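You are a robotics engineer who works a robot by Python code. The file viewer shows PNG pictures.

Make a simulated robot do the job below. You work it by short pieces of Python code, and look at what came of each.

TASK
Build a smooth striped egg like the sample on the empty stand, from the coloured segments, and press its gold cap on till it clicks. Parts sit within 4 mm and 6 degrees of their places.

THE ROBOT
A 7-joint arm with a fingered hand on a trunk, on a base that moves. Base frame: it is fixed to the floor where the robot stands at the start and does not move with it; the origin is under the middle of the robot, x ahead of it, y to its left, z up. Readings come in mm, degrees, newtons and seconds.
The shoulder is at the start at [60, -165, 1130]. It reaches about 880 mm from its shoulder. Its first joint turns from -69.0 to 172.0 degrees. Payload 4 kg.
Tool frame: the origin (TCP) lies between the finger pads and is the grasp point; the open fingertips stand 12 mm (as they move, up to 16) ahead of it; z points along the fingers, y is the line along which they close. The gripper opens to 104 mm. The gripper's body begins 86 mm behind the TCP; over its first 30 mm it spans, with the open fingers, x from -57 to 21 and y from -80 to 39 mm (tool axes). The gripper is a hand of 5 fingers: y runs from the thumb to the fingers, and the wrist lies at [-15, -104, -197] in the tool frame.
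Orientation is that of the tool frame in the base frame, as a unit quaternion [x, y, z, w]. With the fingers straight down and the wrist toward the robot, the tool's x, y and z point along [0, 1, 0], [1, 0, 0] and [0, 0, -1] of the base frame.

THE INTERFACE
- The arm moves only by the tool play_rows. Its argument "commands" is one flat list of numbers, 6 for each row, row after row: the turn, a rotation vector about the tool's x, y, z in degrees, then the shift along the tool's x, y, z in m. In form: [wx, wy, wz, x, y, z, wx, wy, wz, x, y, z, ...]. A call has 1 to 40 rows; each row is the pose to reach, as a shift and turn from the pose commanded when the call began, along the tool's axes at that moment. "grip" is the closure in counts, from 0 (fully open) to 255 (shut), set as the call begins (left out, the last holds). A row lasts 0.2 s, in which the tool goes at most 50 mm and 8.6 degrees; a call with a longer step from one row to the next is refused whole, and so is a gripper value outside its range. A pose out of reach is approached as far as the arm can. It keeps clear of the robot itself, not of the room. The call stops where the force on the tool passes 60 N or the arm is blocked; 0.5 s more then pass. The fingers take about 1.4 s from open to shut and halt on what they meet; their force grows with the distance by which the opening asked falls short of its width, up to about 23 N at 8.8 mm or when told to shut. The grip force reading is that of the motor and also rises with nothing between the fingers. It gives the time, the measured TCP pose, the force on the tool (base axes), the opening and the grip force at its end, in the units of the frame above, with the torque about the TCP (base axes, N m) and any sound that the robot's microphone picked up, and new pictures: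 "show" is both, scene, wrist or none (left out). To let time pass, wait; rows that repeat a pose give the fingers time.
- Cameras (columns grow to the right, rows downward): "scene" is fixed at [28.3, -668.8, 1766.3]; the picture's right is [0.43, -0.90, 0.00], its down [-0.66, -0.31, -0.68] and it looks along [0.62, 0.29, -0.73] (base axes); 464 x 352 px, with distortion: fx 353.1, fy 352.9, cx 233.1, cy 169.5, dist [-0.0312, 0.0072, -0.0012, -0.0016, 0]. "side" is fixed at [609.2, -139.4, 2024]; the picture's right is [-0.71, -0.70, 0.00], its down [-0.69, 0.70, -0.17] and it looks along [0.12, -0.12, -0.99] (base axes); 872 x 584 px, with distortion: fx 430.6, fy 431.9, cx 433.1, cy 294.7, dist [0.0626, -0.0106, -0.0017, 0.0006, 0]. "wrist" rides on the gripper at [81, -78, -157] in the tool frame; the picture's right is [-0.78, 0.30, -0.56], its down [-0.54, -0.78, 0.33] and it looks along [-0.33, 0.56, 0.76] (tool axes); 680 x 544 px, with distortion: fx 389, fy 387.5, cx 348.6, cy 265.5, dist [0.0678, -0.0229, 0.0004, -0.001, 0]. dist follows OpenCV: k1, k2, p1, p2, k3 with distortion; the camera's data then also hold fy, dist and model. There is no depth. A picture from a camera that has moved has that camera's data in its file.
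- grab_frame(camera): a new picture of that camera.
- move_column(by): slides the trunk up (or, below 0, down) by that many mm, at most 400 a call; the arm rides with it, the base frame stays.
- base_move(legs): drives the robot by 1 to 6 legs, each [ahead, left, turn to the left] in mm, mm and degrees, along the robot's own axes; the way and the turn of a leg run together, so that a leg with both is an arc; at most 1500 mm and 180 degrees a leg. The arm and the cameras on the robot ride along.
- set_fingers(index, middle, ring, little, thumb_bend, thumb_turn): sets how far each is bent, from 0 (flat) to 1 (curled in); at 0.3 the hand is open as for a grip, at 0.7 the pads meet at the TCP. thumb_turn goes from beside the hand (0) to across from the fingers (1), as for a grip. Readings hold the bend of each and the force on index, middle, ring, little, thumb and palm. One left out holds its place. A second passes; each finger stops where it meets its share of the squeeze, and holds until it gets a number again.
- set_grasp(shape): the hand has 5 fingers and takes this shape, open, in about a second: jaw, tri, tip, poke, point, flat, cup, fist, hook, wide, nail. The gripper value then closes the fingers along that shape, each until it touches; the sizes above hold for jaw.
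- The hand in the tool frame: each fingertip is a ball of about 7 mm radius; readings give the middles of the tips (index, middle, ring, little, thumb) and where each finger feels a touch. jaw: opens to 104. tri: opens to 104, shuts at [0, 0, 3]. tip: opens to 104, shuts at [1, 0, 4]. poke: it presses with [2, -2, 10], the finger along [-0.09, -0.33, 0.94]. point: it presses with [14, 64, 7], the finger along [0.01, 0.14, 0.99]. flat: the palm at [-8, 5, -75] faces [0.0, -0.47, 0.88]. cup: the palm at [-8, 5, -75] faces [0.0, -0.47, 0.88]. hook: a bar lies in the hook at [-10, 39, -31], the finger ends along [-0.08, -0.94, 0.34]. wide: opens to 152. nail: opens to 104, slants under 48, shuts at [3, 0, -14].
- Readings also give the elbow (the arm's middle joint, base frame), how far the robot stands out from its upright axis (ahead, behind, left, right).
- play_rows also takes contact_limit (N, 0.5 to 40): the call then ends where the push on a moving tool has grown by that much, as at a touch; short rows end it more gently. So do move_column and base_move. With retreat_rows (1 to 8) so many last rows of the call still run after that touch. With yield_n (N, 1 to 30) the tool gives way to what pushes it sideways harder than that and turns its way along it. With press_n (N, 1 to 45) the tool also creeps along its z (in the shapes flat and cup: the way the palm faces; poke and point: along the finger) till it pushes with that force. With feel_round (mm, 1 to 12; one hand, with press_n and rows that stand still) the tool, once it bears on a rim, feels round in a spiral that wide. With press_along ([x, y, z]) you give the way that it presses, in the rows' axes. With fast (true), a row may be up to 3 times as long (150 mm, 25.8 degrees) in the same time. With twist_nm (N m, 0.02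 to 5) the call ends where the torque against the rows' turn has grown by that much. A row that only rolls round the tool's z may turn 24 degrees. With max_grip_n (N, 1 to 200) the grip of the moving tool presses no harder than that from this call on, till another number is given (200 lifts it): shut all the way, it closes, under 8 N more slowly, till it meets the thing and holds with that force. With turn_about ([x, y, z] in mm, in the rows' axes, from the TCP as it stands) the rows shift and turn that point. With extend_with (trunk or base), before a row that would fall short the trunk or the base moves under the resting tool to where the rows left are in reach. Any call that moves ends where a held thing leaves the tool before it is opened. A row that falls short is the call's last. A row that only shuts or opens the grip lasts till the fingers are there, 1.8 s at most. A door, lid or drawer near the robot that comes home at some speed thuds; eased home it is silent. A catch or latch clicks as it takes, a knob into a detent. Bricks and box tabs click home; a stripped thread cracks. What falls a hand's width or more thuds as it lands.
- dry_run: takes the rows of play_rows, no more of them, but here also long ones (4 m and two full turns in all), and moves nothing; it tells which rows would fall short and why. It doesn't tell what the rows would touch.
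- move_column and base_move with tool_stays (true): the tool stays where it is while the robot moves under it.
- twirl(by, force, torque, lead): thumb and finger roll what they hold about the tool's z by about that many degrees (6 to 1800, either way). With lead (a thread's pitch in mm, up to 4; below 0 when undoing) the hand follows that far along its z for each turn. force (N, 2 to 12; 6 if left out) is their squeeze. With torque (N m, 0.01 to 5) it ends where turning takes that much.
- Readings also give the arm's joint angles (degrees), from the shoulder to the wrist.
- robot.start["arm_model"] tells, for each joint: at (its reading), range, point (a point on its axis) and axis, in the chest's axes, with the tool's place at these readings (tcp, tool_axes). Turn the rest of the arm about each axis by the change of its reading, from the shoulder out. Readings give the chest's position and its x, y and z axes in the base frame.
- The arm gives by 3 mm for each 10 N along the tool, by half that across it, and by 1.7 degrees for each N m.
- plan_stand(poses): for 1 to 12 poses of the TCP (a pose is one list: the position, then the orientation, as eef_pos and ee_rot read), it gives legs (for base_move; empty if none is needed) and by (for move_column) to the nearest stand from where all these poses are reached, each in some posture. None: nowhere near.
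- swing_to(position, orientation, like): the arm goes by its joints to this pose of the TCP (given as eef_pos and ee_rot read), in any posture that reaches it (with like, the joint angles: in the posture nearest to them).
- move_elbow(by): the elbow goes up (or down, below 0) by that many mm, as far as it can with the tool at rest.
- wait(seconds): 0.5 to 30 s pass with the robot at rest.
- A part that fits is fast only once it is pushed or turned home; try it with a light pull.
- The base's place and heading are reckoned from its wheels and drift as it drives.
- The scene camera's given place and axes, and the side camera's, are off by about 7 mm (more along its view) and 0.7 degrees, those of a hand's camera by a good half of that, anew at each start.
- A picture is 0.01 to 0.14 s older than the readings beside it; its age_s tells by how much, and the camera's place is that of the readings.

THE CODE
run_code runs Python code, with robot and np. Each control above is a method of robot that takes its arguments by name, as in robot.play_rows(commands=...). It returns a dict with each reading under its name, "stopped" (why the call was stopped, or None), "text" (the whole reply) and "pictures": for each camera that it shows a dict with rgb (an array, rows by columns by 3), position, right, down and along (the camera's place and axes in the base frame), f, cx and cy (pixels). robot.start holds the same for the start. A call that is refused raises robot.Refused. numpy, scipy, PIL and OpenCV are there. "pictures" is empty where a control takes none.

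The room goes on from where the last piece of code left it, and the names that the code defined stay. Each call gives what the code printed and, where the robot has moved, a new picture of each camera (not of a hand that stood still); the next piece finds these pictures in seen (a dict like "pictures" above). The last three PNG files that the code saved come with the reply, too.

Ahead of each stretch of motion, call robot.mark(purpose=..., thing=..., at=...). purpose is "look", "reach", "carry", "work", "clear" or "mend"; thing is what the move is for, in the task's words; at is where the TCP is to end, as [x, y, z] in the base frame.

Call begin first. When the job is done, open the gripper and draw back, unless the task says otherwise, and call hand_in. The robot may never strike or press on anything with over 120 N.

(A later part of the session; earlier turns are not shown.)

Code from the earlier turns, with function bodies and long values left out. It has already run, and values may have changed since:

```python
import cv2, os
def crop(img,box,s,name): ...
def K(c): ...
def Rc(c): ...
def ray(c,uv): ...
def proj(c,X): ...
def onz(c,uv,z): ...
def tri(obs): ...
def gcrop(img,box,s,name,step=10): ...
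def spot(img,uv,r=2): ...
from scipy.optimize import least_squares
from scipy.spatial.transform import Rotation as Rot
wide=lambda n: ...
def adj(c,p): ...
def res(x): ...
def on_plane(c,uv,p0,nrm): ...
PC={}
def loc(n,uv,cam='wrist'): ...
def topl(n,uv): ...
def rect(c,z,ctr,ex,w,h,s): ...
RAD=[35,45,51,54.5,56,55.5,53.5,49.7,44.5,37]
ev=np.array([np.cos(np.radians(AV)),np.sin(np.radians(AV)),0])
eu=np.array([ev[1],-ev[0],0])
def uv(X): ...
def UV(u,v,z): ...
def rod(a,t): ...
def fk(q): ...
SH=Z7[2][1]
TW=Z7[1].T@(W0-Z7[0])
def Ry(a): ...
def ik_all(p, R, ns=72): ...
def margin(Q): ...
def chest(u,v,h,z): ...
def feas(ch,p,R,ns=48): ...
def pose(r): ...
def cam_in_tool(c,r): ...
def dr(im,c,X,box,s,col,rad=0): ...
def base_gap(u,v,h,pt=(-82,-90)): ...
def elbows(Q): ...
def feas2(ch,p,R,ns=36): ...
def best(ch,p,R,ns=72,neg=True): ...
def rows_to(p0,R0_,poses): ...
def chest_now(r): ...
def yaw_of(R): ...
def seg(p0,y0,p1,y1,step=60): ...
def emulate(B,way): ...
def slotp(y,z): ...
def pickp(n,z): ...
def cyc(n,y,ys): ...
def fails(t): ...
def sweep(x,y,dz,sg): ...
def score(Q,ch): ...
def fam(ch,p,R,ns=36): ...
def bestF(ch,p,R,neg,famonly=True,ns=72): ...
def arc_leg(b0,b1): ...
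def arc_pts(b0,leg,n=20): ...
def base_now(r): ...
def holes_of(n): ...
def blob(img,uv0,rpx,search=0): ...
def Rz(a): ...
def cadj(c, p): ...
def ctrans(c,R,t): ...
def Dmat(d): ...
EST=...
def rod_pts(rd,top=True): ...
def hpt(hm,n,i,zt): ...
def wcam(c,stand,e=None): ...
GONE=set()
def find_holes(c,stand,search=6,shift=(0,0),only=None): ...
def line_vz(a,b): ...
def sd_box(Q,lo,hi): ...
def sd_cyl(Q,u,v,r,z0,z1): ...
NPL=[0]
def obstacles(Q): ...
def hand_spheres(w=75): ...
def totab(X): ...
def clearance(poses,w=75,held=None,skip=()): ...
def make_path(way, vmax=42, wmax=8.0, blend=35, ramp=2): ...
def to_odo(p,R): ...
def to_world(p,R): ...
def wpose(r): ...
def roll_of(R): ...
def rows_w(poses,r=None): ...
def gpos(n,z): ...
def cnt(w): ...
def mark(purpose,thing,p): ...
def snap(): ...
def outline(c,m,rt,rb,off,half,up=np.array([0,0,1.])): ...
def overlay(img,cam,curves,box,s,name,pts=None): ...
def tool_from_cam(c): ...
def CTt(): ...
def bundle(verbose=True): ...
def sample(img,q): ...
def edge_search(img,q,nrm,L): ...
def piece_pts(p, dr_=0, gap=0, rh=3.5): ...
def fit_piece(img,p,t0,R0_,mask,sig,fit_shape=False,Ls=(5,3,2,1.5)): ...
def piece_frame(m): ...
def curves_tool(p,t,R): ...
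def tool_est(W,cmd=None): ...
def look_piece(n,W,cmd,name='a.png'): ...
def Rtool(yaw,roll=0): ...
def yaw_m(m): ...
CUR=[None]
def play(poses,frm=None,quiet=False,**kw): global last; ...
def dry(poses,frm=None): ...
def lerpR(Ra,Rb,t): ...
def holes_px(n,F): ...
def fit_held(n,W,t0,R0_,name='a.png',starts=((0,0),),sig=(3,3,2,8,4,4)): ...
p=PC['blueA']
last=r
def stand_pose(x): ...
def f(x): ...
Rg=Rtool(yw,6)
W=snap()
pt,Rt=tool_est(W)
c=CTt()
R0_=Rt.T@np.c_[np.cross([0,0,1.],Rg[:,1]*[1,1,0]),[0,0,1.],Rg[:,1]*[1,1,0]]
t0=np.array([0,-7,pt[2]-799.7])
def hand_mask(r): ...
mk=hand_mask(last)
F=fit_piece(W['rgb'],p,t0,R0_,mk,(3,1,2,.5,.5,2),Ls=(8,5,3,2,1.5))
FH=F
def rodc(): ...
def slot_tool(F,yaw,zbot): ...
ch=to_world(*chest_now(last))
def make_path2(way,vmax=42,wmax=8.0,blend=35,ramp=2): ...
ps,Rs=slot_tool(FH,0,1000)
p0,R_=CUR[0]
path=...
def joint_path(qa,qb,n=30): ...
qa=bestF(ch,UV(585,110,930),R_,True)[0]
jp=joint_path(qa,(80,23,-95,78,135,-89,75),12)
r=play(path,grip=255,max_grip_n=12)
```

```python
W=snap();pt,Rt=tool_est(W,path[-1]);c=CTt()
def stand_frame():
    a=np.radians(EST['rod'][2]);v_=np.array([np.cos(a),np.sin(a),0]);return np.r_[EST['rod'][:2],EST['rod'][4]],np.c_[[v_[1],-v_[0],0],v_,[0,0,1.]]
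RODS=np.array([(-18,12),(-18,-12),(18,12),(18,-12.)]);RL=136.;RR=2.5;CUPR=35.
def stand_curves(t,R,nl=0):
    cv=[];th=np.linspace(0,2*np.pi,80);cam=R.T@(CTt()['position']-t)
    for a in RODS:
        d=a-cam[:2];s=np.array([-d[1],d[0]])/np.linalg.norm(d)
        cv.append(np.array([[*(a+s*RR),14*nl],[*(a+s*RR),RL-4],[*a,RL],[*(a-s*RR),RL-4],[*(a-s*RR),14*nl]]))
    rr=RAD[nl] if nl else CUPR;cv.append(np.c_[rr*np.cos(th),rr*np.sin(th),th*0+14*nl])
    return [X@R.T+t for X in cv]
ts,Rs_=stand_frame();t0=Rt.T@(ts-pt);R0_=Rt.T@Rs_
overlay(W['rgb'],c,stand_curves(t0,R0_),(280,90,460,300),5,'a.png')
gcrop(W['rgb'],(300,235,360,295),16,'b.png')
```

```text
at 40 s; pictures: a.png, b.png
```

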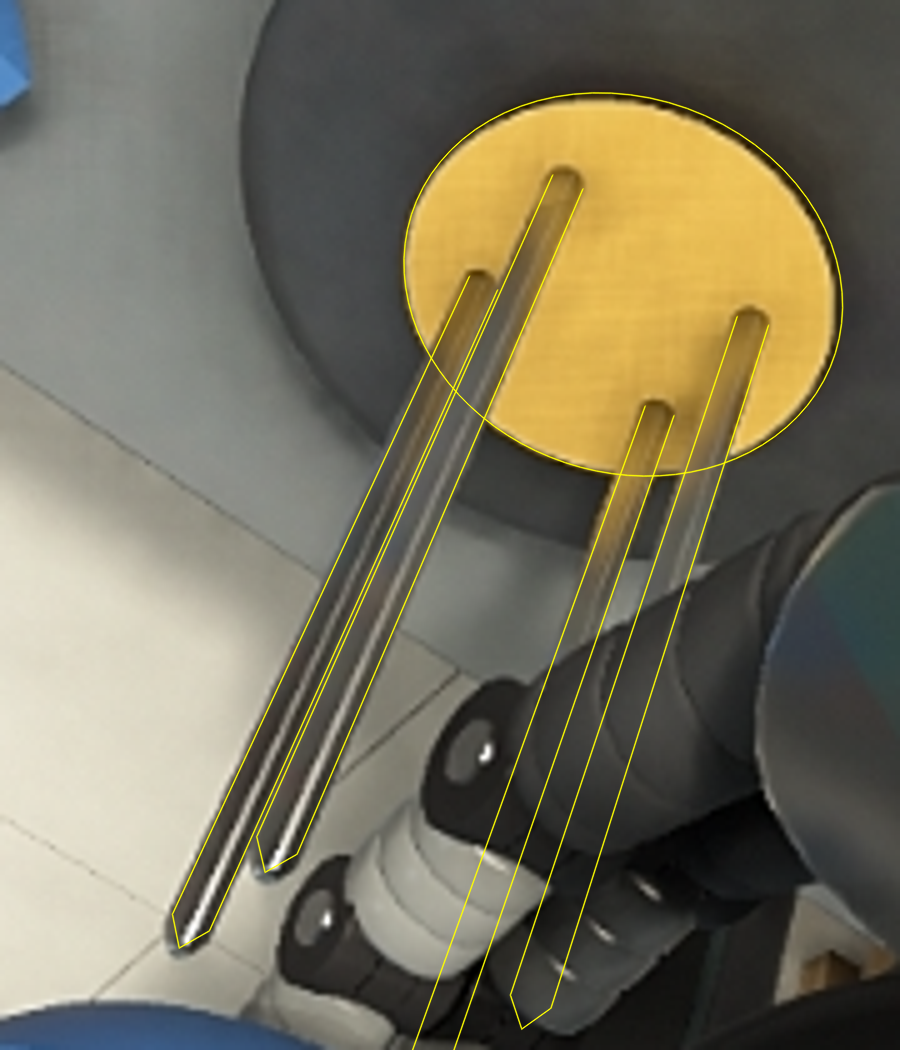

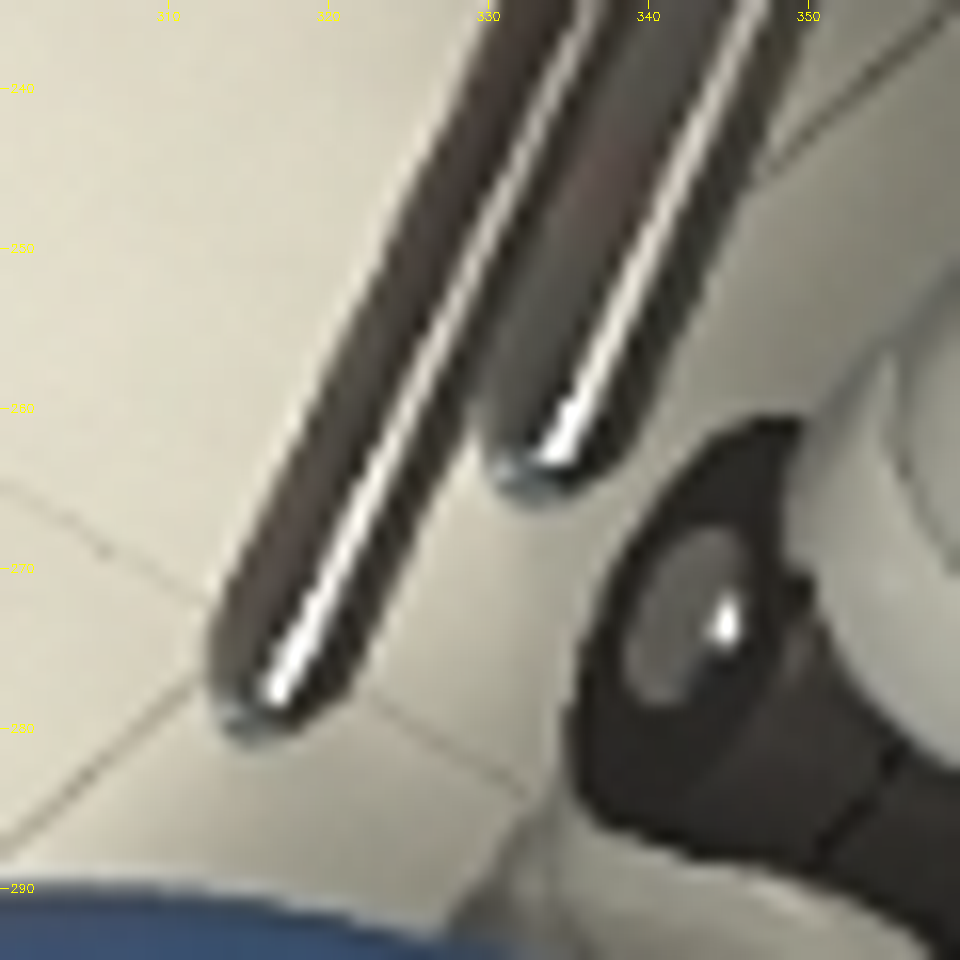

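```python
def held_mask(p,F):
    m=np.zeros((544,680),np.uint8);cv=curves_tool(p,F['t'],F['R']);q=proj(CTt(),np.vstack(cv[:2]))
    cv2.fillConvexPoly(m,cv2.convexHull(q.round().astype(np.int32)),1);return cv2.dilate(m,np.ones((7,7),np.uint8))
def fit_stand(img,t0,R0_,mask,nl,sig=(1.5,1.5,1.,.2,.2,.4),free=False,Ls=(5,3,2,1.5),zmin=None):
    c=CTt();im=img.astype(np.float32);x=np.zeros(8);sg=np.r_[sig,(1,.3) if free else(.25,.1)];cam=R0_.T@(c['position']-t0)
    th=np.linspace(0,2*np.pi,90,endpoint=False);zs=np.arange((14*nl if zmin is None else zmin)+4,RL-4,3.);ctr=np.array([0,0,RL])
    def model(x):
        rr=(RAD[nl]+DR.get(nl,0) if nl else CUPR)+x[6];X=[np.c_[rr*np.cos(th),rr*np.sin(th),th*0+14*nl]];T=[np.c_[-np.sin(th),np.cos(th),th*0]]
        for a in RODS:
            d=a-cam[:2];s=np.array([-d[1],d[0]])/np.linalg.norm(d)
            for k in(-1,1): X.append(np.c_[np.tile(a+k*s*(RR+x[7]),(len(zs),1)),zs]);T.append(np.tile([0,0,1.],(len(zs),1)))
        R=R0_@Rot.from_rotvec(np.radians(x[3:6])).as_matrix();t=t0+R0_@(x[:3]+ctr)-R@ctr
        return np.vstack(X)@R.T+t,np.vstack(T)@R.T,R,t
    own=np.r_[np.full(len(th),-1),np.repeat(np.arange(4),2*len(zs))]
    for L in Ls:
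        X,T,R,t=model(x);q=proj(c,X);d=proj(c,X+T*.1)-q;d/=np.linalg.norm(d,axis=1,keepdims=True);nrm=np.c_[d[:,1],-d[:,0]]
        qi=np.clip(q.round().astype(int),0,[679,543]);o,st=edge_search(im,q,nrm,L)
        ok=(mask[qi[:,1],qi[:,0]]==0)&(st>9)&(np.abs(o)<L+.3)&(q[:,0]>3)&(q[:,0]<676)&(q[:,1]>3)&(q[:,1]<540)
        for j,a in enumerate(RODS):
            A=np.array([[*a,z] for z in np.arange(14*nl,RL,.7)])@R.T+t;qa=proj(c,A);rp=RR*389/((A-c['position'])@c['along'])
            ok&=(own==j)|((np.linalg.norm(q[:,None]-qa[None],axis=2)-rp).min(1)>2)
        tg=q+nrm*o[:,None];w=np.where(own<0,.35,.6)
        f=lambda x:np.r_[(((proj(c,model(x)[0])-tg)*nrm).sum(1)/w)[ok],x/sg]
        rho=lambda z:np.array([np.where(np.arange(len(z))<ok.sum(),a,b) for a,b in zip((2*np.log1p(z/2),1/(1+z/2),-.5/(1+z/2)**2),(z,z*0+1,z*0))])
        Sx=least_squares(f,x,loss=rho);x=Sx.x
    _,_,R,t=model(x);e=f(x)[:-8]*w[ok]
    return dict(t=t,R=R,x=x,n=(int((ok&(own<0)).sum()),int((ok&(own>=0)).sum())),nin=int((np.abs(e)<.7).sum()),med=float(np.median(np.abs(e))),sd=np.sqrt(np.diag(np.linalg.pinv(Sx.jac.T@Sx.jac))))
DR={}
def slot_delta(F,Sd,yaw,zb):
    # the tool pose, in the present tool axes, that puts the held part in its slot with its underside zb over the cup
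    a=np.radians(yaw);m=np.array([-np.sin(a),np.cos(a),0]);Rp=Sd['R']@piece_frame(m);tp=Sd['t']+Sd['R']@[0,0,zb+14]
    R=Rp@F['R'].T;return tp-R@F['t'],R
def rel_report(p,F,Sd,yaw):
    a=np.radians(yaw);m=np.array([-np.sin(a),np.cos(a),0]);Rp=Sd['R']@piece_frame(m)
    h=[(Rp.T@(F['t']+F['R']@[s*p['half'],p['off'],14]-Sd['t']-Sd['R']@[0,0,RL])-[s*p['half'],p['off'],0]).round(2) for s in(-1,1)]
    print('holes from tips (along, out, down)',h,'tilt',np.degrees(Rot.from_matrix(Rp.T@F['R']).as_rotvec()).round(1))
p=PC['blueA'];mk=hand_mask(last);mk2=mk.copy();mk2[:300]=0
F=fit_piece(W['rgb'],p,FH['t'],FH['R'],mk2,(1,.5,1,2,2,1),Ls=(3,2,1.5));print(F['t'].round(1),np.degrees(Rot.from_matrix(F['R']).as_rotvec()).round(1),F['n'],F['nin'],F['sd'].round(2))
Sd=fit_stand(W['rgb'],t0,R0_,mk|held_mask(p,F),0,free=True);print(Sd['x'].round(2),Sd['n'],Sd['nin'],Sd['sd'].round(2))
rel_report(p,F,Sd,0)
overlay(W['rgb'],c,stand_curves(Sd['t'],Sd['R'])+curves_tool(p,F['t'],F['R']),(235,95,465,385),4,'a.png')
```

```text
[-1.1 -7.7 21.6] [-88.9  -5.5  -2.2] 61 60 [0.26 0.29 0.64 0.22 0.72 0.25 0.11 0.09 0.06]
[ 0.12  0.15  0.93 -0.03  0.17 -0.16 -0.8   0.45] (74, 165) 221 [0.14 0.5  0.57 0.14 0.06 0.19 0.08 0.05]
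holes from tips (along, out, down) [array([  1.49,   0.69, -28.6 ]), array([  1.48,   1.47, -28.07])] tilt [ 1.  -0.8  1.2]
at 40 s; pictures: a.png
```

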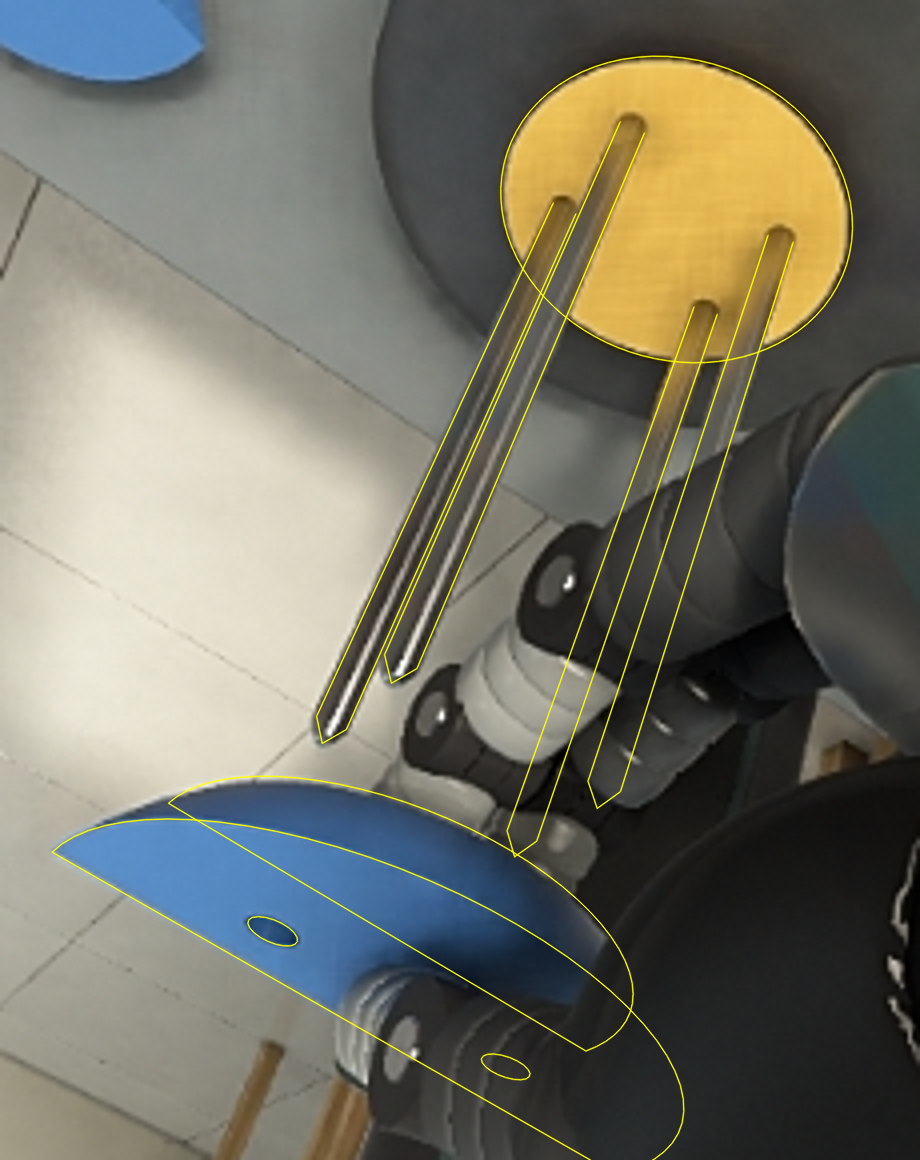

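```python
RR=2.95;CUPR=34.2
Sd=fit_stand(W['rgb'],t0,R0_,mk|held_mask(p,F),0);print(Sd['x'].round(2),Sd['n'],Sd['nin']);rel_report(p,F,Sd,0)
def go_rel(seq,frm,**kw):
    # seq: poses in the tool axes of frm
    pt,Rt=frm;return play([(pt+Rt@t,Rt@R) for t,R in seq],frm=frm,**kw)
def approach_seq(F,Sd,yaw,zbs,nal=2):
    up=Sd['R'][:,2];z_now=(F['t']+F['R']@[0,15,14]-Sd['t'])@up;t1,R1=slot_delta(F,Sd,yaw,z_now);seq=[]
    for i,zb in enumerate(zbs):
        a=min(1,(i+1)/nal);seq.append((t1*a+up*(zb-z_now),lerpR(np.eye(3),R1,a)))
    return seq
r=go_rel(approach_seq(F,Sd,0,[161,157,153,149,145,142,140]),(pt,Rt),contact_limit=2.5)
W=snap();pt,Rt=tool_est(W,CUR[0]);mk=hand_mask(last);mk2=mk.copy();mk2[:300]=0
F=fit_piece(W['rgb'],p,F['t'],F['R'],mk2,(1,.5,1,2,2,1),Ls=(3,2,1.5));print(F['t'].round(1),np.degrees(Rot.from_matrix(F['R']).as_rotvec()).round(1),F['n'],F['nin'])
t0=Rt.T@(ts-pt);R0_=Rt.T@Rs_
Sd=fit_stand(W['rgb'],t0,R0_,mk|held_mask(p,F),0);print(Sd['x'].round(2),Sd['n'],Sd['nin'],Sd['sd'].round(2));rel_report(p,F,Sd,0)
overlay(W['rgb'],c,stand_curves(Sd['t'],Sd['R'])+curves_tool(p,F['t'],F['R']),(235,105,465,385),4,'a.png')
```

```text
[ 0.13  0.14  0.9  -0.04  0.17 -0.12  0.    0.01] (71, 164) 217
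holes from tips (along, out, down) [array([  1.49,   0.68, -28.63]), array([  1.48,   1.49, -28.1 ])] tilt [ 1.  -0.8  1.3]
t 41.9 stop None tcp [ -1.2  20.8 981.5] yaw 68.4 err [ 1.2  1.  -1. ] F [0.6, -0.4, -0.9] w 9.7 ff [5.7, 5.7, 0.1, 0.0, 11.2, 0.0] q [ 69  22 -81  78 123 -95  79] {'touch': [[8.6, 7.1, 3.4], [-8.3, 5.8, 3.8], None, None, [0.8, -5.9, 2.8]]}
[-1.  -7.8 21.4] [-88.9  -5.4  -2.1] 61 58
[ 0.03 -0.51  0.05 -0.13  0.14 -0.09  0.05  0.04] (63, 127) 177 [0.15 0.52 0.57 0.14 0.06 0.21 0.09 0.05]
holes from tips (along, out, down) [array([ 0.25,  1.18, -5.02]), array([ 0.25,  1.26, -5.02])] tilt [0.1 0.  0.1]
at 42 s; pictures: scene, wrist, side, a.png
```

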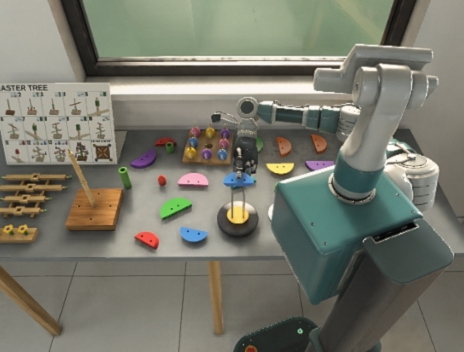

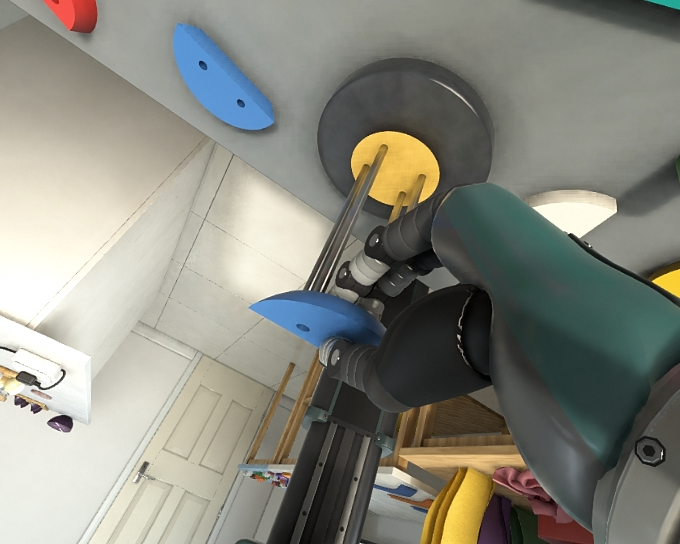

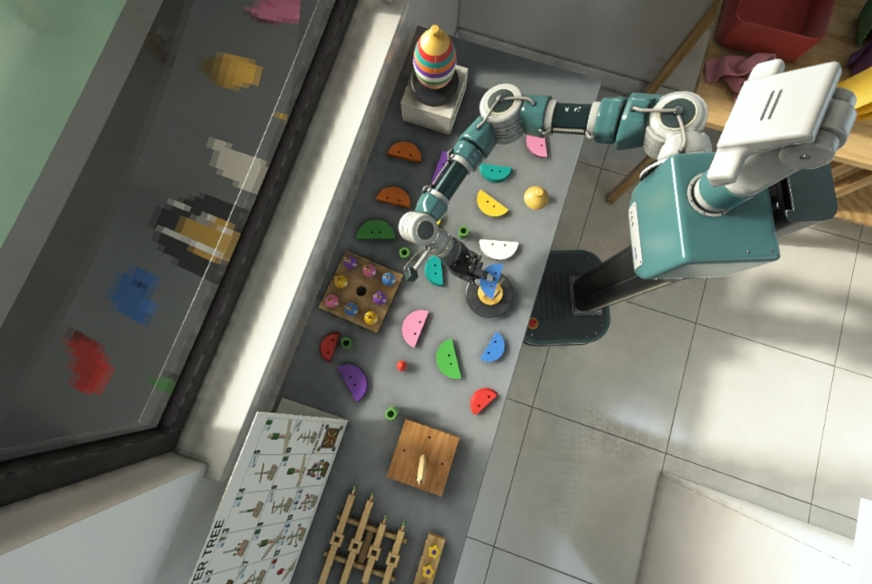

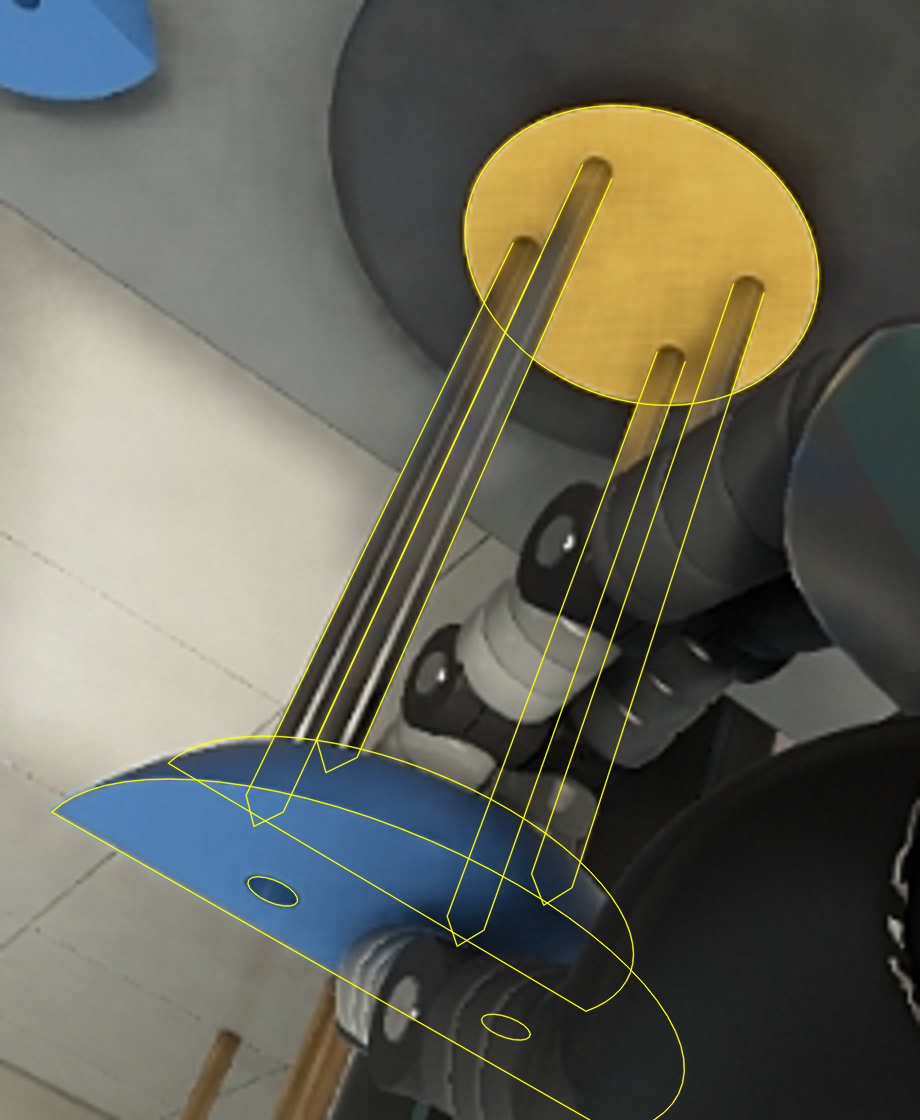

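```python
seq=approach_seq(F,Sd,0,[139.5,138,136.5,135,133.5,132,130.5,128.5,126,123,119,115])
off=Sd['R'][:,1]*.3;seq=[(t+off,R) for t,R in seq]
r=go_rel(seq,(pt,Rt),contact_limit=2.5)
def remeasure(F,nl,yaw,box=(235,105,465,385),mk2f=None,sigp=(1,.5,1,2,2,1)):
    W=snap();pt,Rt=tool_est(W,CUR[0]);mk=hand_mask(last);mk2=mk.copy()
    if mk2f: mk2[:300]=0
    F=fit_piece(W['rgb'],p,F['t'],F['R'],mk2,sigp,Ls=(4,3,2,1.5));print('held',F['t'].round(1),np.degrees(Rot.from_matrix(F['R']).as_rotvec()).round(1),F['n'],F['nin'])
    ts,Rs_=stand_frame();Sd=fit_stand(W['rgb'],Rt.T@(ts-pt),Rt.T@Rs_,mk|held_mask(p,F),nl);print('stand',Sd['x'].round(2),Sd['n'],Sd['nin'],Sd['sd'][:6].round(2));rel_report(p,F,Sd,yaw)
    overlay(W['rgb'],CTt(),stand_curves(Sd['t'],Sd['R'],nl)+curves_tool(p,F['t'],F['R']),box,3,'a.png')
    return W,pt,Rt,F,Sd
W,pt,Rt,F,Sd=remeasure(F,0,0,mk2f=True)
```

```text
t 44.8 stop None tcp [ -0.9  19.1 955.7] yaw 59.3 err [ 0.4  0.2 -0.8] F [0.0, 1.1, -0.3] w 10.4 ff [5.9, 6.0, 0.0, 0.0, 11.2, 0.1] q [ 67  22 -82  76 121 -94  76] {'touch': [[8.5, 7.2, 3.7], [-9.3, 5.9, 4.4], None, None, [0.0, -8.2, 2.4]]}
held [-1.5 -7.8 21.4] [-89.6  -5.8  -2.7] 58 52
stand [ 0.37 -0.61  0.19 -0.12  0.2   0.05  0.06  0.04] (55, 86) 129 [0.17 0.58 0.6  0.15 0.07 0.23]
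holes from tips (along, out, down) [array([-0.47,  0.42, 21.37]), array([-0.47,  0.21, 21.33])] tilt [-1.   0.1 -0.3]
at 45 s; pictures: scene, wrist, side, a.png
```

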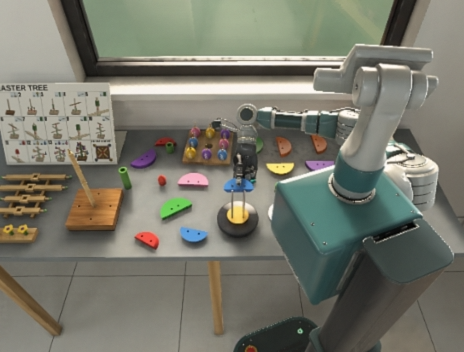

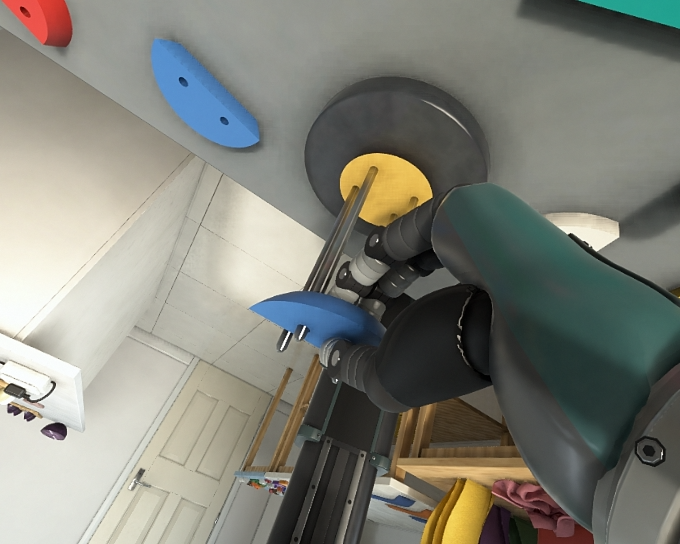

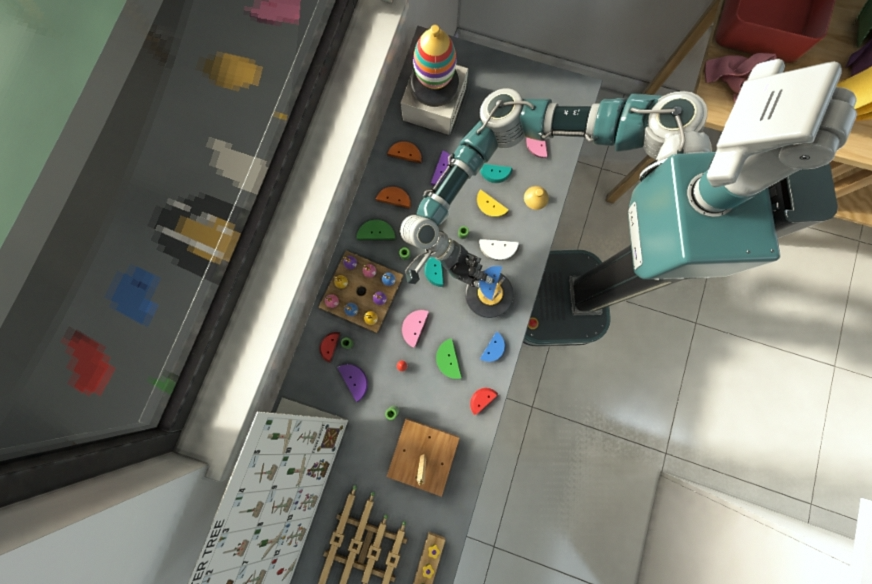

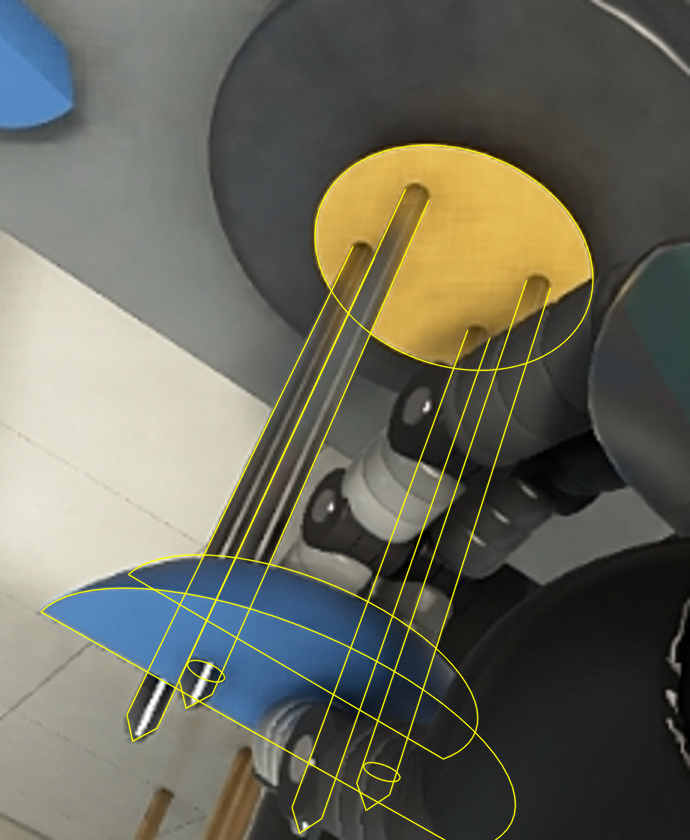

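```python
up=Sd['R'][:,2];z_now=(F['t']+F['R']@[0,15,14]-Sd['t'])@up;print(z_now)
p0,R_=CUR[0]
poses=[(p0-[0,0,d],R_) for d in np.r_[1,3,np.arange(7,z_now-28,5),z_now-28]]
print(clearance(poses[-1:],14,skip=('rods',)))
r=play(poses,grip=cnt(18),contact_limit=4)
```

```text
114.70269083696094
{'stand': (8, 'row', 0, 'sph', 12)}
t 49.3 stop stopped in row 19: the force on the tool changed by as much as was asked; the commanded pose now lies on the row's line, as far along as the tool got tcp [ -0.1  19.4 877.2] yaw 54.8 err [ 1.1 -0.4  7.4] F [0.9, 1.4, 3.1] w 15.9 ff [0.0, 3.3, 0.1, 0.0, 0.0, 0.0] q [ 62  18 -85  66 116 -91  68] {'touch': [None, [-8.8, 51.5, -30.4], None, None, None], 'stopped in row 19': "the force on the tool changed by as much as was asked; the commanded pose now lies on the row's line, as far along as the tool got"}
at 49 s; pictures: scene, wrist, side
```

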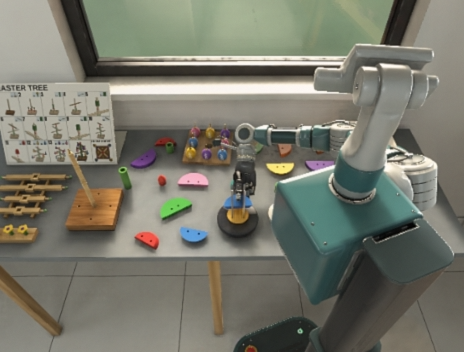

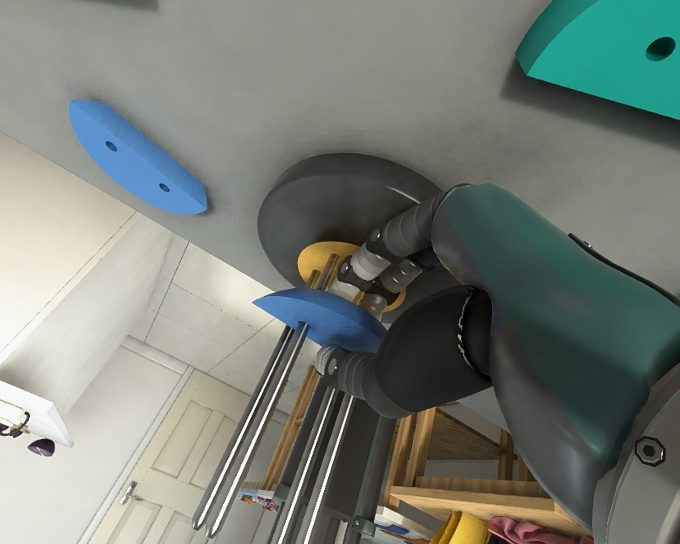

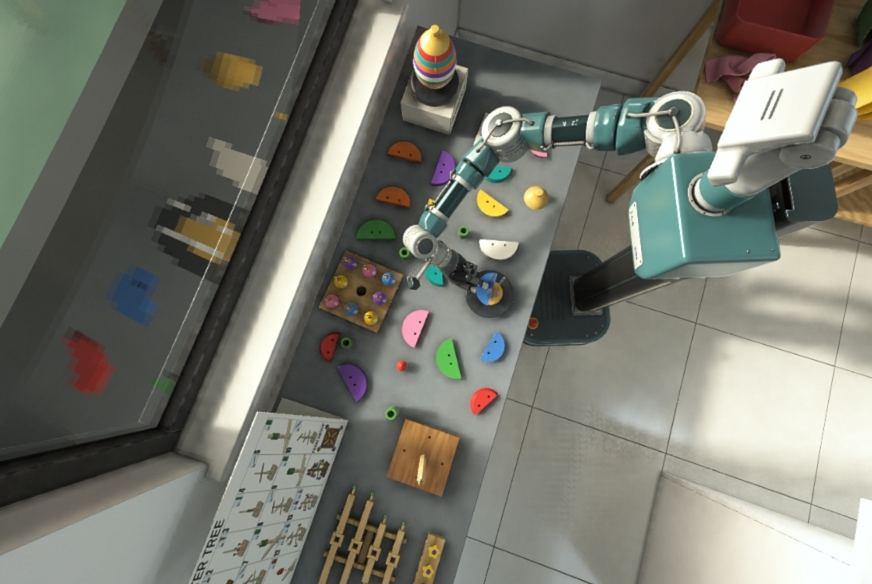

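```python
TZ=799.7
GP=dict(blue=(15.8,11),yellow=(15.3,11),pink=(14.3,11),green=(11,10.7),white=(10.7,10.5),purple=(12,10.5),orange=(14,10.5),teal=(15.2,10.3),red=(16.5,10.2))
def gwidth(n):
    p=PC[n];hf=GP[n[:-1]][0];a=min(hf,14)/14;r_=p['rb']*(1-a)+p['rt']*a;return np.sqrt((r_+7)**2-81)-7
def grasp_in_piece(n,roll=0):
    # tool pose in the segment's axes (z down from its top face)
    hf,ht=GP[n[:-1]];w=gwidth(n);th=np.arcsin((hf-ht+1.1)/(w+14))
    R=rod(np.array([0,1.,0]),np.radians(roll))@rod(np.array([1.,0,0]),-th)
    mid=np.array([0,w/2+.1,14-(hf+ht)/2]);return mid-R@[0,0,3.05],R
def grasp_pose(n,up=0,roll=0):
    p=PC[n];Rp=piece_frame(p['m']);t,R=grasp_in_piece(n,roll);return np.r_[p['c'][:2],TZ+14+up]+Rp@t,Rp@R
def hand_spheres(w=75):
    h=w/2+7;k=min(h+14,50) if w>40 else 42
    S_=[(9,h,4,8),(-10,h,4,8),(0,-h,4,9),(9,h+8,-10,9),(-10,h+10,-10,9),(9,max(k,h+5),-33,10),(-10,max(k,h+10),-32,10),(0,-h-6,-18,10),(0,-30,-42,14),(0,-20,-65,20),(-26,5,-42,12),(-40,0,-50,12),(-28,25,-50,12),(-45,15,-60,12),(0,15,-90,24),(-35,10,-95,24),(-3,-35,-115,28),(-32,-30,-120,27),(-15,-70,-150,40),(-15,-104,-197,62),(83,-80,-173,23),(84,-93,-188,10),(55,-80,-170,8)]
    return np.array(S_,float)
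ob0=obstacles
def obstacles(Q):
    o=ob0(Q);o['table']=Q[...,2]-814;return o
p0,R_=wpose(last);NPL[0]=1
gB=grasp_pose('blueB',35)
ax7=np.array([0,.6,.8])
for sg in(1,-1):
    Rm=R_@rod(np.array([0,1,1])/2**.5,sg*np.pi/2)
    A=make_path2([(p0,R_),(p0+ev*42+[0,0,3],R_),(UV(-40,95,935),lerpR(R_,Rm,.3)),(UV(-120,60,950),Rm)],blend=(12,40),ramp=0)
    B=make_path2([(UV(-120,60,950),Rm),(gB[0]+[0,0,45],gB[1]),gB],blend=25,ramp=0)
    print(sg,len(A),len(B),clearance(A[2:]+B,60),dry(A+B+[grasp_pose('blueB')]))
```

```text
1 13 14 {'rods': (23, 'row', 14, 'sph', 14), 'egg': (24, 'row', 0, 'sph', 1), 'table': (20, 'row', 24, 'sph', 2)} would fall short: row 17, 18, 19, 20, 21, 22, 23, 24, 25, 26 (row 17: joint 5, 7 at its end (1 is at the shoulder); short by 12.0 mm and 9.0 degrees; another posture of the arm reaches the last pose; with extend_with the robot looks for a place from which the rows are in reach)
-1 13 12 {'rods': (25, 'row', 22, 'sph', 20), 'egg': (27, 'row', 0, 'sph', 1), 'table': (20, 'row', 22, 'sph', 2)} would fall short: row 7, 8, 9, 10, 11, 12, 13, 14 (row 7: the arm is stretched; short by 10.0 mm and 7.0 degrees; another posture of the arm reaches the last pose; with extend_with the robot looks for a place from which the rows are in reach)
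at 49 s; pictures: scene, wrist, side
```

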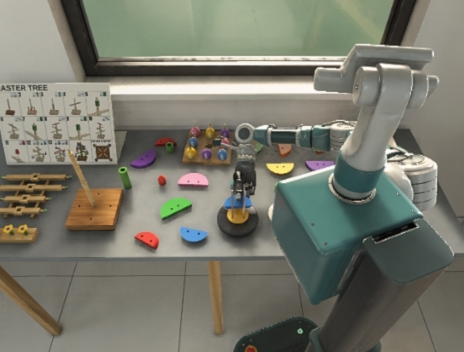

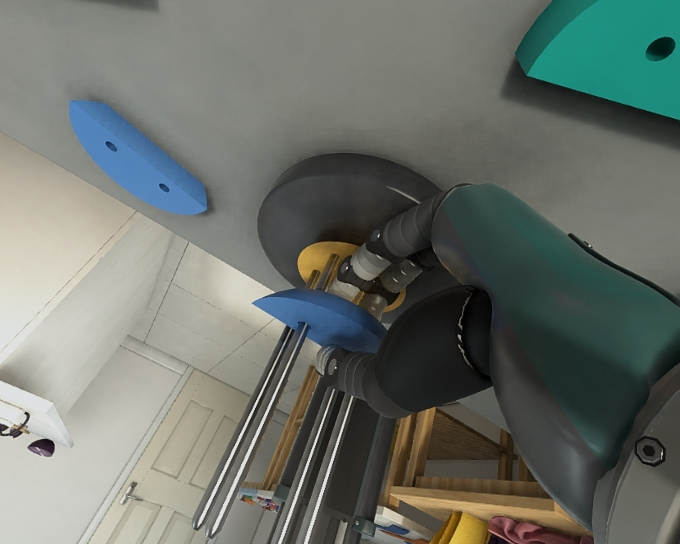

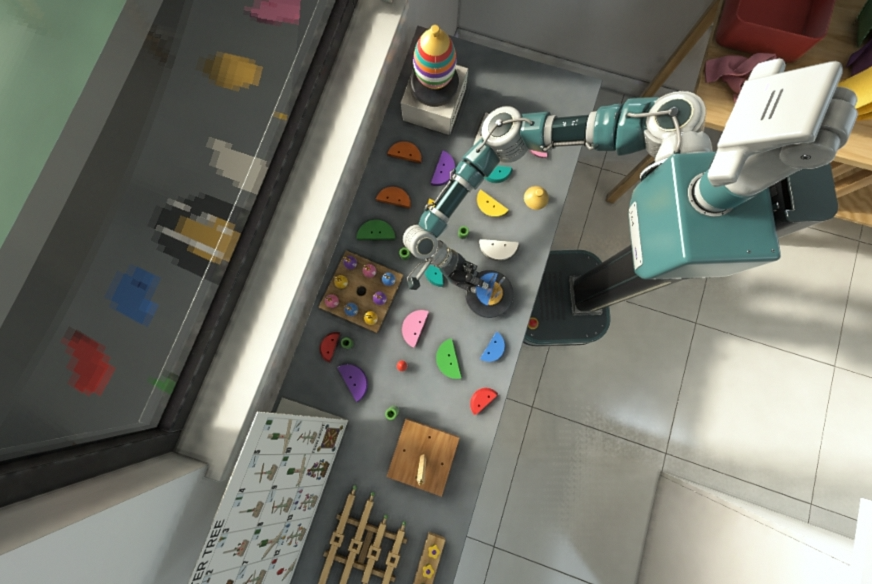

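```python
def arm_clear(pose_,q=None,ch=None):
    # least clearance of forearm and upper arm; for the best swivel or for a given posture
    ch=ch or to_world(*chest_now(last));p,R=pose_
    Q=ik_all(ch[1].T@(p-ch[0]),ch[1].T@R,72);Q=Q[margin(Q)>0]
    if not len(Q): return None
    E=np.unique((elbows(Q)@ch[1].T+ch[0]).round(),axis=0);Wp=p+R@TW;S_=ch[0]+ch[1]@SH;a=np.linspace(0,1,12)[:,None];out=[]
    for e in E:
        X=np.vstack([e+(Wp-e)*a,S_+(e-S_)*a]);o=obstacles(totab(X));k=min(o,key=lambda k:o[k].min());out.append((int(e[2]),round(o[k].min()-52),k))
    out.sort();return out[::max(1,len(out)//6)]
for ro in(0,3,5): print(ro,clearance([grasp_pose('blueB',0,ro)],60,skip=('table',)))
print(arm_clear(grasp_pose('blueB',0,3)))
def resample(poses,vmax=42,wmax=8.,ramp=2):
    Pp=np.array([a for a,b in poses]);Rr=Rot.from_matrix([b for a,b in poses])
    d=np.maximum(np.linalg.norm(np.diff(Pp,axis=0),axis=1),np.degrees((Rr[1:]*Rr[:-1].inv()).magnitude())*vmax/wmax)+1e-6;s=np.r_[0,np.cumsum(d)];n=1
    while True:
        v=np.minimum(1,np.minimum(np.arange(1,n+1),np.arange(n,0,-1))/(ramp+1.))
        if v.sum()*vmax>=s[-1]: break
        n+=1
    ss=np.minimum(np.cumsum(v)/v.sum()*s[-1],s[-1])
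    from scipy.spatial.transform import Slerp
    Rn=Slerp(s,Rr)(ss).as_matrix();return [(np.array([np.interp(a,s,Pp[:,j]) for j in range(3)]),R) for a,R in zip(ss,Rn)]
gB=grasp_pose('blueB',35,3);pa=p0+ev*45+[0,0,3];pb=gB[0]+[0,0,30]
rv=Rot.from_matrix(R_.T@gB[1]).as_rotvec();print(np.degrees(rv))
if rv[1]>0: rv=rv*(1-2*np.pi/np.linalg.norm(rv))
dense=[(p0+(pa-p0)*t,R_) for t in np.linspace(0,1,6)[:-1]]
wa,wb=pa+R_@TW,pb+gB[1]@TW
for t in np.linspace(0,1,50):
    R=R_@Rot.from_rotvec(rv*np.clip((t-.08)/.92,0,1)).as_matrix();w_=wa+(wb-wa)*t+np.sin(np.pi*t)*(np.array([0,0,70])+ev*25-eu*20);dense.append((w_-R@TW,R))
dense+=[(pb+(gB[0]-pb)*t,gB[1]) for t in np.linspace(0,1,6)[1:]]
path=resample(dense,ramp=3);print(len(path),clearance(path[4:],60),dry(path+[grasp_pose('blueB',0,3)]),[totab(a).round() for a,b in path[::3]])
```

```text
0 {'rods': (-1, 'row', 0, 'sph', 20)}
3 {'rods': (8, 'row', 0, 'sph', 20)}
5 {'rods': (14, 'row', 0, 'sph', 20)}
[(976, -35, 'rods'), (985, -32, 'rods'), (1010, -16, 'rods'), (1046, 5, 'rods'), (1090, 23, 'rods'), (1137, 38, 'rods'), (1181, 49, 'rods'), (1216, 58, 'rods')]
[  -4.72667858 -112.10568253 -127.30117819]
27 {'rods': (-6, 'row', 9, 'sph', 2), 'egg': (19, 'row', 0, 'sph', 4), 'table': (20, 'row', 22, 'sph', 2)} every row is in reach [array([ -0.,  30., 878.]), array([-21.,  51., 912.]), array([-29.,  34., 943.]), array([-38.,  21., 960.]), array([-49.,   8., 962.]), array([-65.,  -4., 951.]), array([-87., -20., 930.]), array([-115.,  -40.,  904.]), array([-146.,  -63.,  881.])]
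at 49 s; pictures: scene, wrist, side
```

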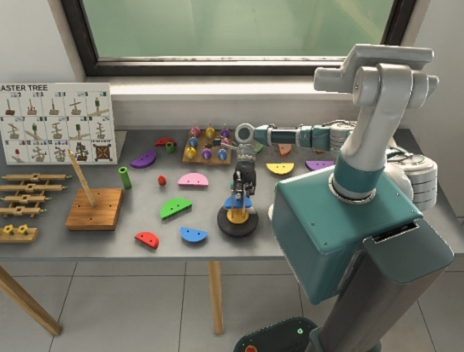

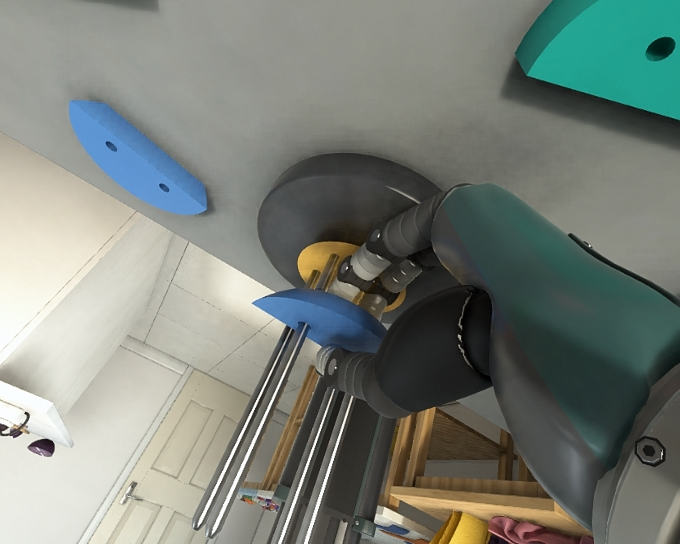

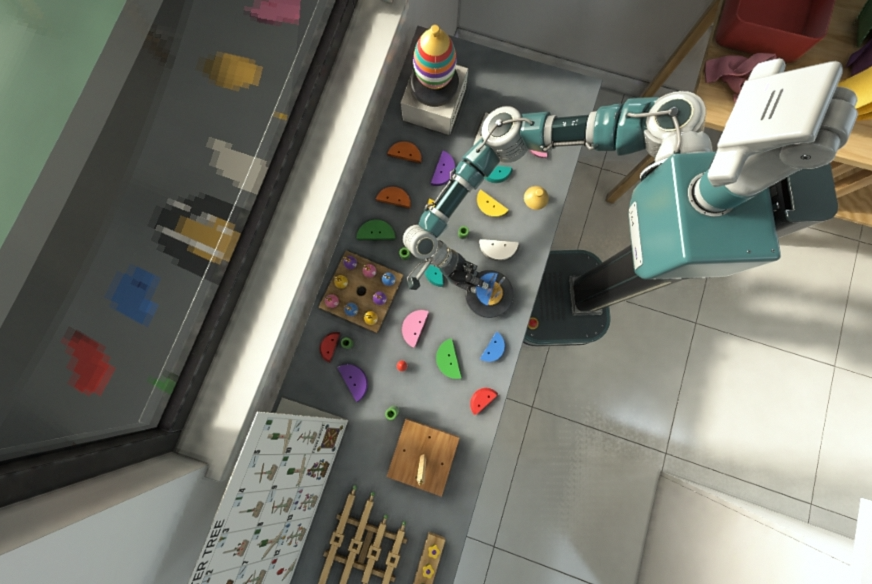

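```python
mark('clear','blue segment',pa)
r=play([(p0+ev*d+[0,0,z],R_) for d,z in[(2,1.5),(8,2.5),(18,3),(32,3),(45,3)]],frm=(p0,R_))
gB=grasp_pose('blueB',35,4);pb=gB[0]+[0,0,30]
rv=Rot.from_matrix(R_.T@gB[1]).as_rotvec();wa,wb=pa+R_@TW,pb+gB[1]@TW;dense=[]
for t in np.linspace(0,1,50):
    R=R_@Rot.from_rotvec(rv*np.clip((t-.08)/.92,0,1)).as_matrix();w_=wa+(wb-wa)*t+np.sin(np.pi*t)*(np.array([0,0,110])+ev*20-eu*55);dense.append((w_-R@TW,R))
dense+=[(pb+(gB[0]-pb)*t,gB[1]) for t in np.linspace(0,1,6)[1:]]
path=resample(dense,ramp=2);cl=clearance(path,60);d=dry(path+[grasp_pose('blueB',0,4)]);print(len(path),cl,d)
if 'every row' in d and min(v[0] for v in cl.values())>12:
    mark('reach','blue segment',grasp_pose('blueB')[0])
    r=play(path,grip=cnt(58));print(r['elbow'])
```

```text
t 51.0 stop None tcp [ -2.9  64.3 879.2] yaw 61.2 err [-1.4  2.4 -1. ] F [-0.2, 0.1, 0.2] w 17.0 ff [0.0, 0.0, 0.1, 0.0, 0.0, 0.0] q [ 63  14 -84  53 116 -97  61] {}
25 {'rods': (17, 'row', 3, 'sph', 2), 'stand': (10, 'row', 0, 'sph', 4), 'egg': (-4, 'row', 0, 'sph', 1), 'table': (17, 'row', 0, 'sph', 6)} every row is in reach
at 51 s; pictures: scene, wrist, side
```

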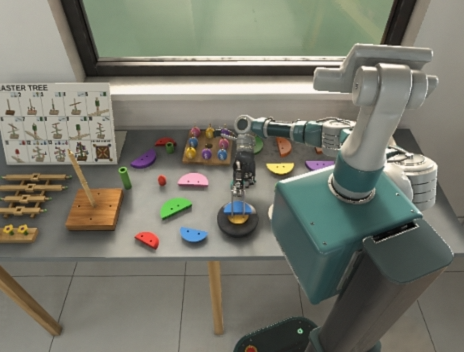

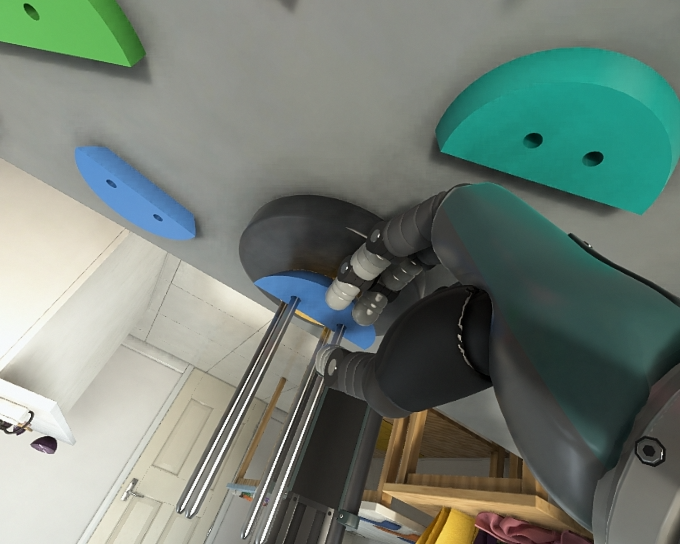

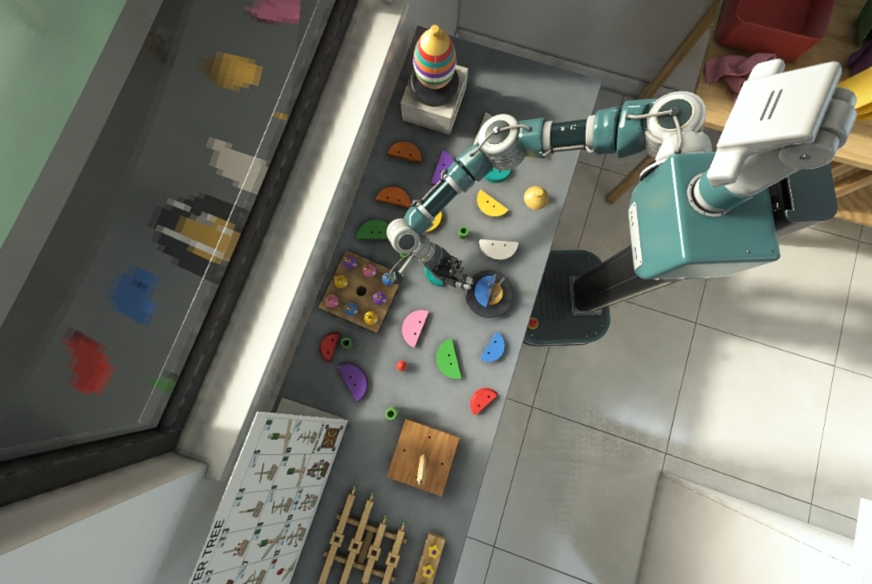

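```python
def obstacles(Q):
    o=ob0(Q);o['table']=Q[...,2]-814
    if NPL[0]: o['egg']=np.min([sd_cyl(Q,0,0,max(RAD[k],RAD[k+1]),835+14*k,849+14*k) for k in range((NPL[0]+1)//2)],0)
    return o
print(clearance(path,60))
mark('reach','blue segment',grasp_pose('blueB')[0])
r=play(path,grip=cnt(58));print(r['elbow'],arm_clear(grasp_pose('blueB',0,4)))
W=snap();PC['blueB'].update(gap=.2,dr=0.)
L1=look_piece('blueB',W,CUR[0])
```

```text
{'rods': (17, 'row', 3, 'sph', 2), 'stand': (10, 'row', 0, 'sph', 4), 'egg': (5, 'row', 0, 'sph', 1), 'table': (17, 'row', 0, 'sph', 6)}
t 56.5 stop None tcp [-146.3  -63.4  850.1] yaw 165.4 err [-0.5  0.2 -1. ] F [0.7, -0.3, -0.2] w 58.8 ff [0.0, 0.1, 0.0, 0.0, 0.0, 0.1] q [ 64  -7 -87  62 108 -78 -82] {}
[754.0, -530.2, 1079.4] [(977, -34, 'rods'), (986, -32, 'rods'), (1010, -17, 'rods'), (1047, 5, 'rods'), (1091, 24, 'rods'), (1137, 39, 'rods'), (1180, 50, 'rods'), (1215, 59, 'rods')]
blueB holes 2 shift [ 1.1 -0.7  2. ] dyaw 0.59 shape [ 0.01 -5.02 -0.02] n 103 100 med 0.08 sd [0.27 0.23 0.65 0.2  0.19 0.15]
at 57 s; pictures: scene, wrist, side, a.png
```

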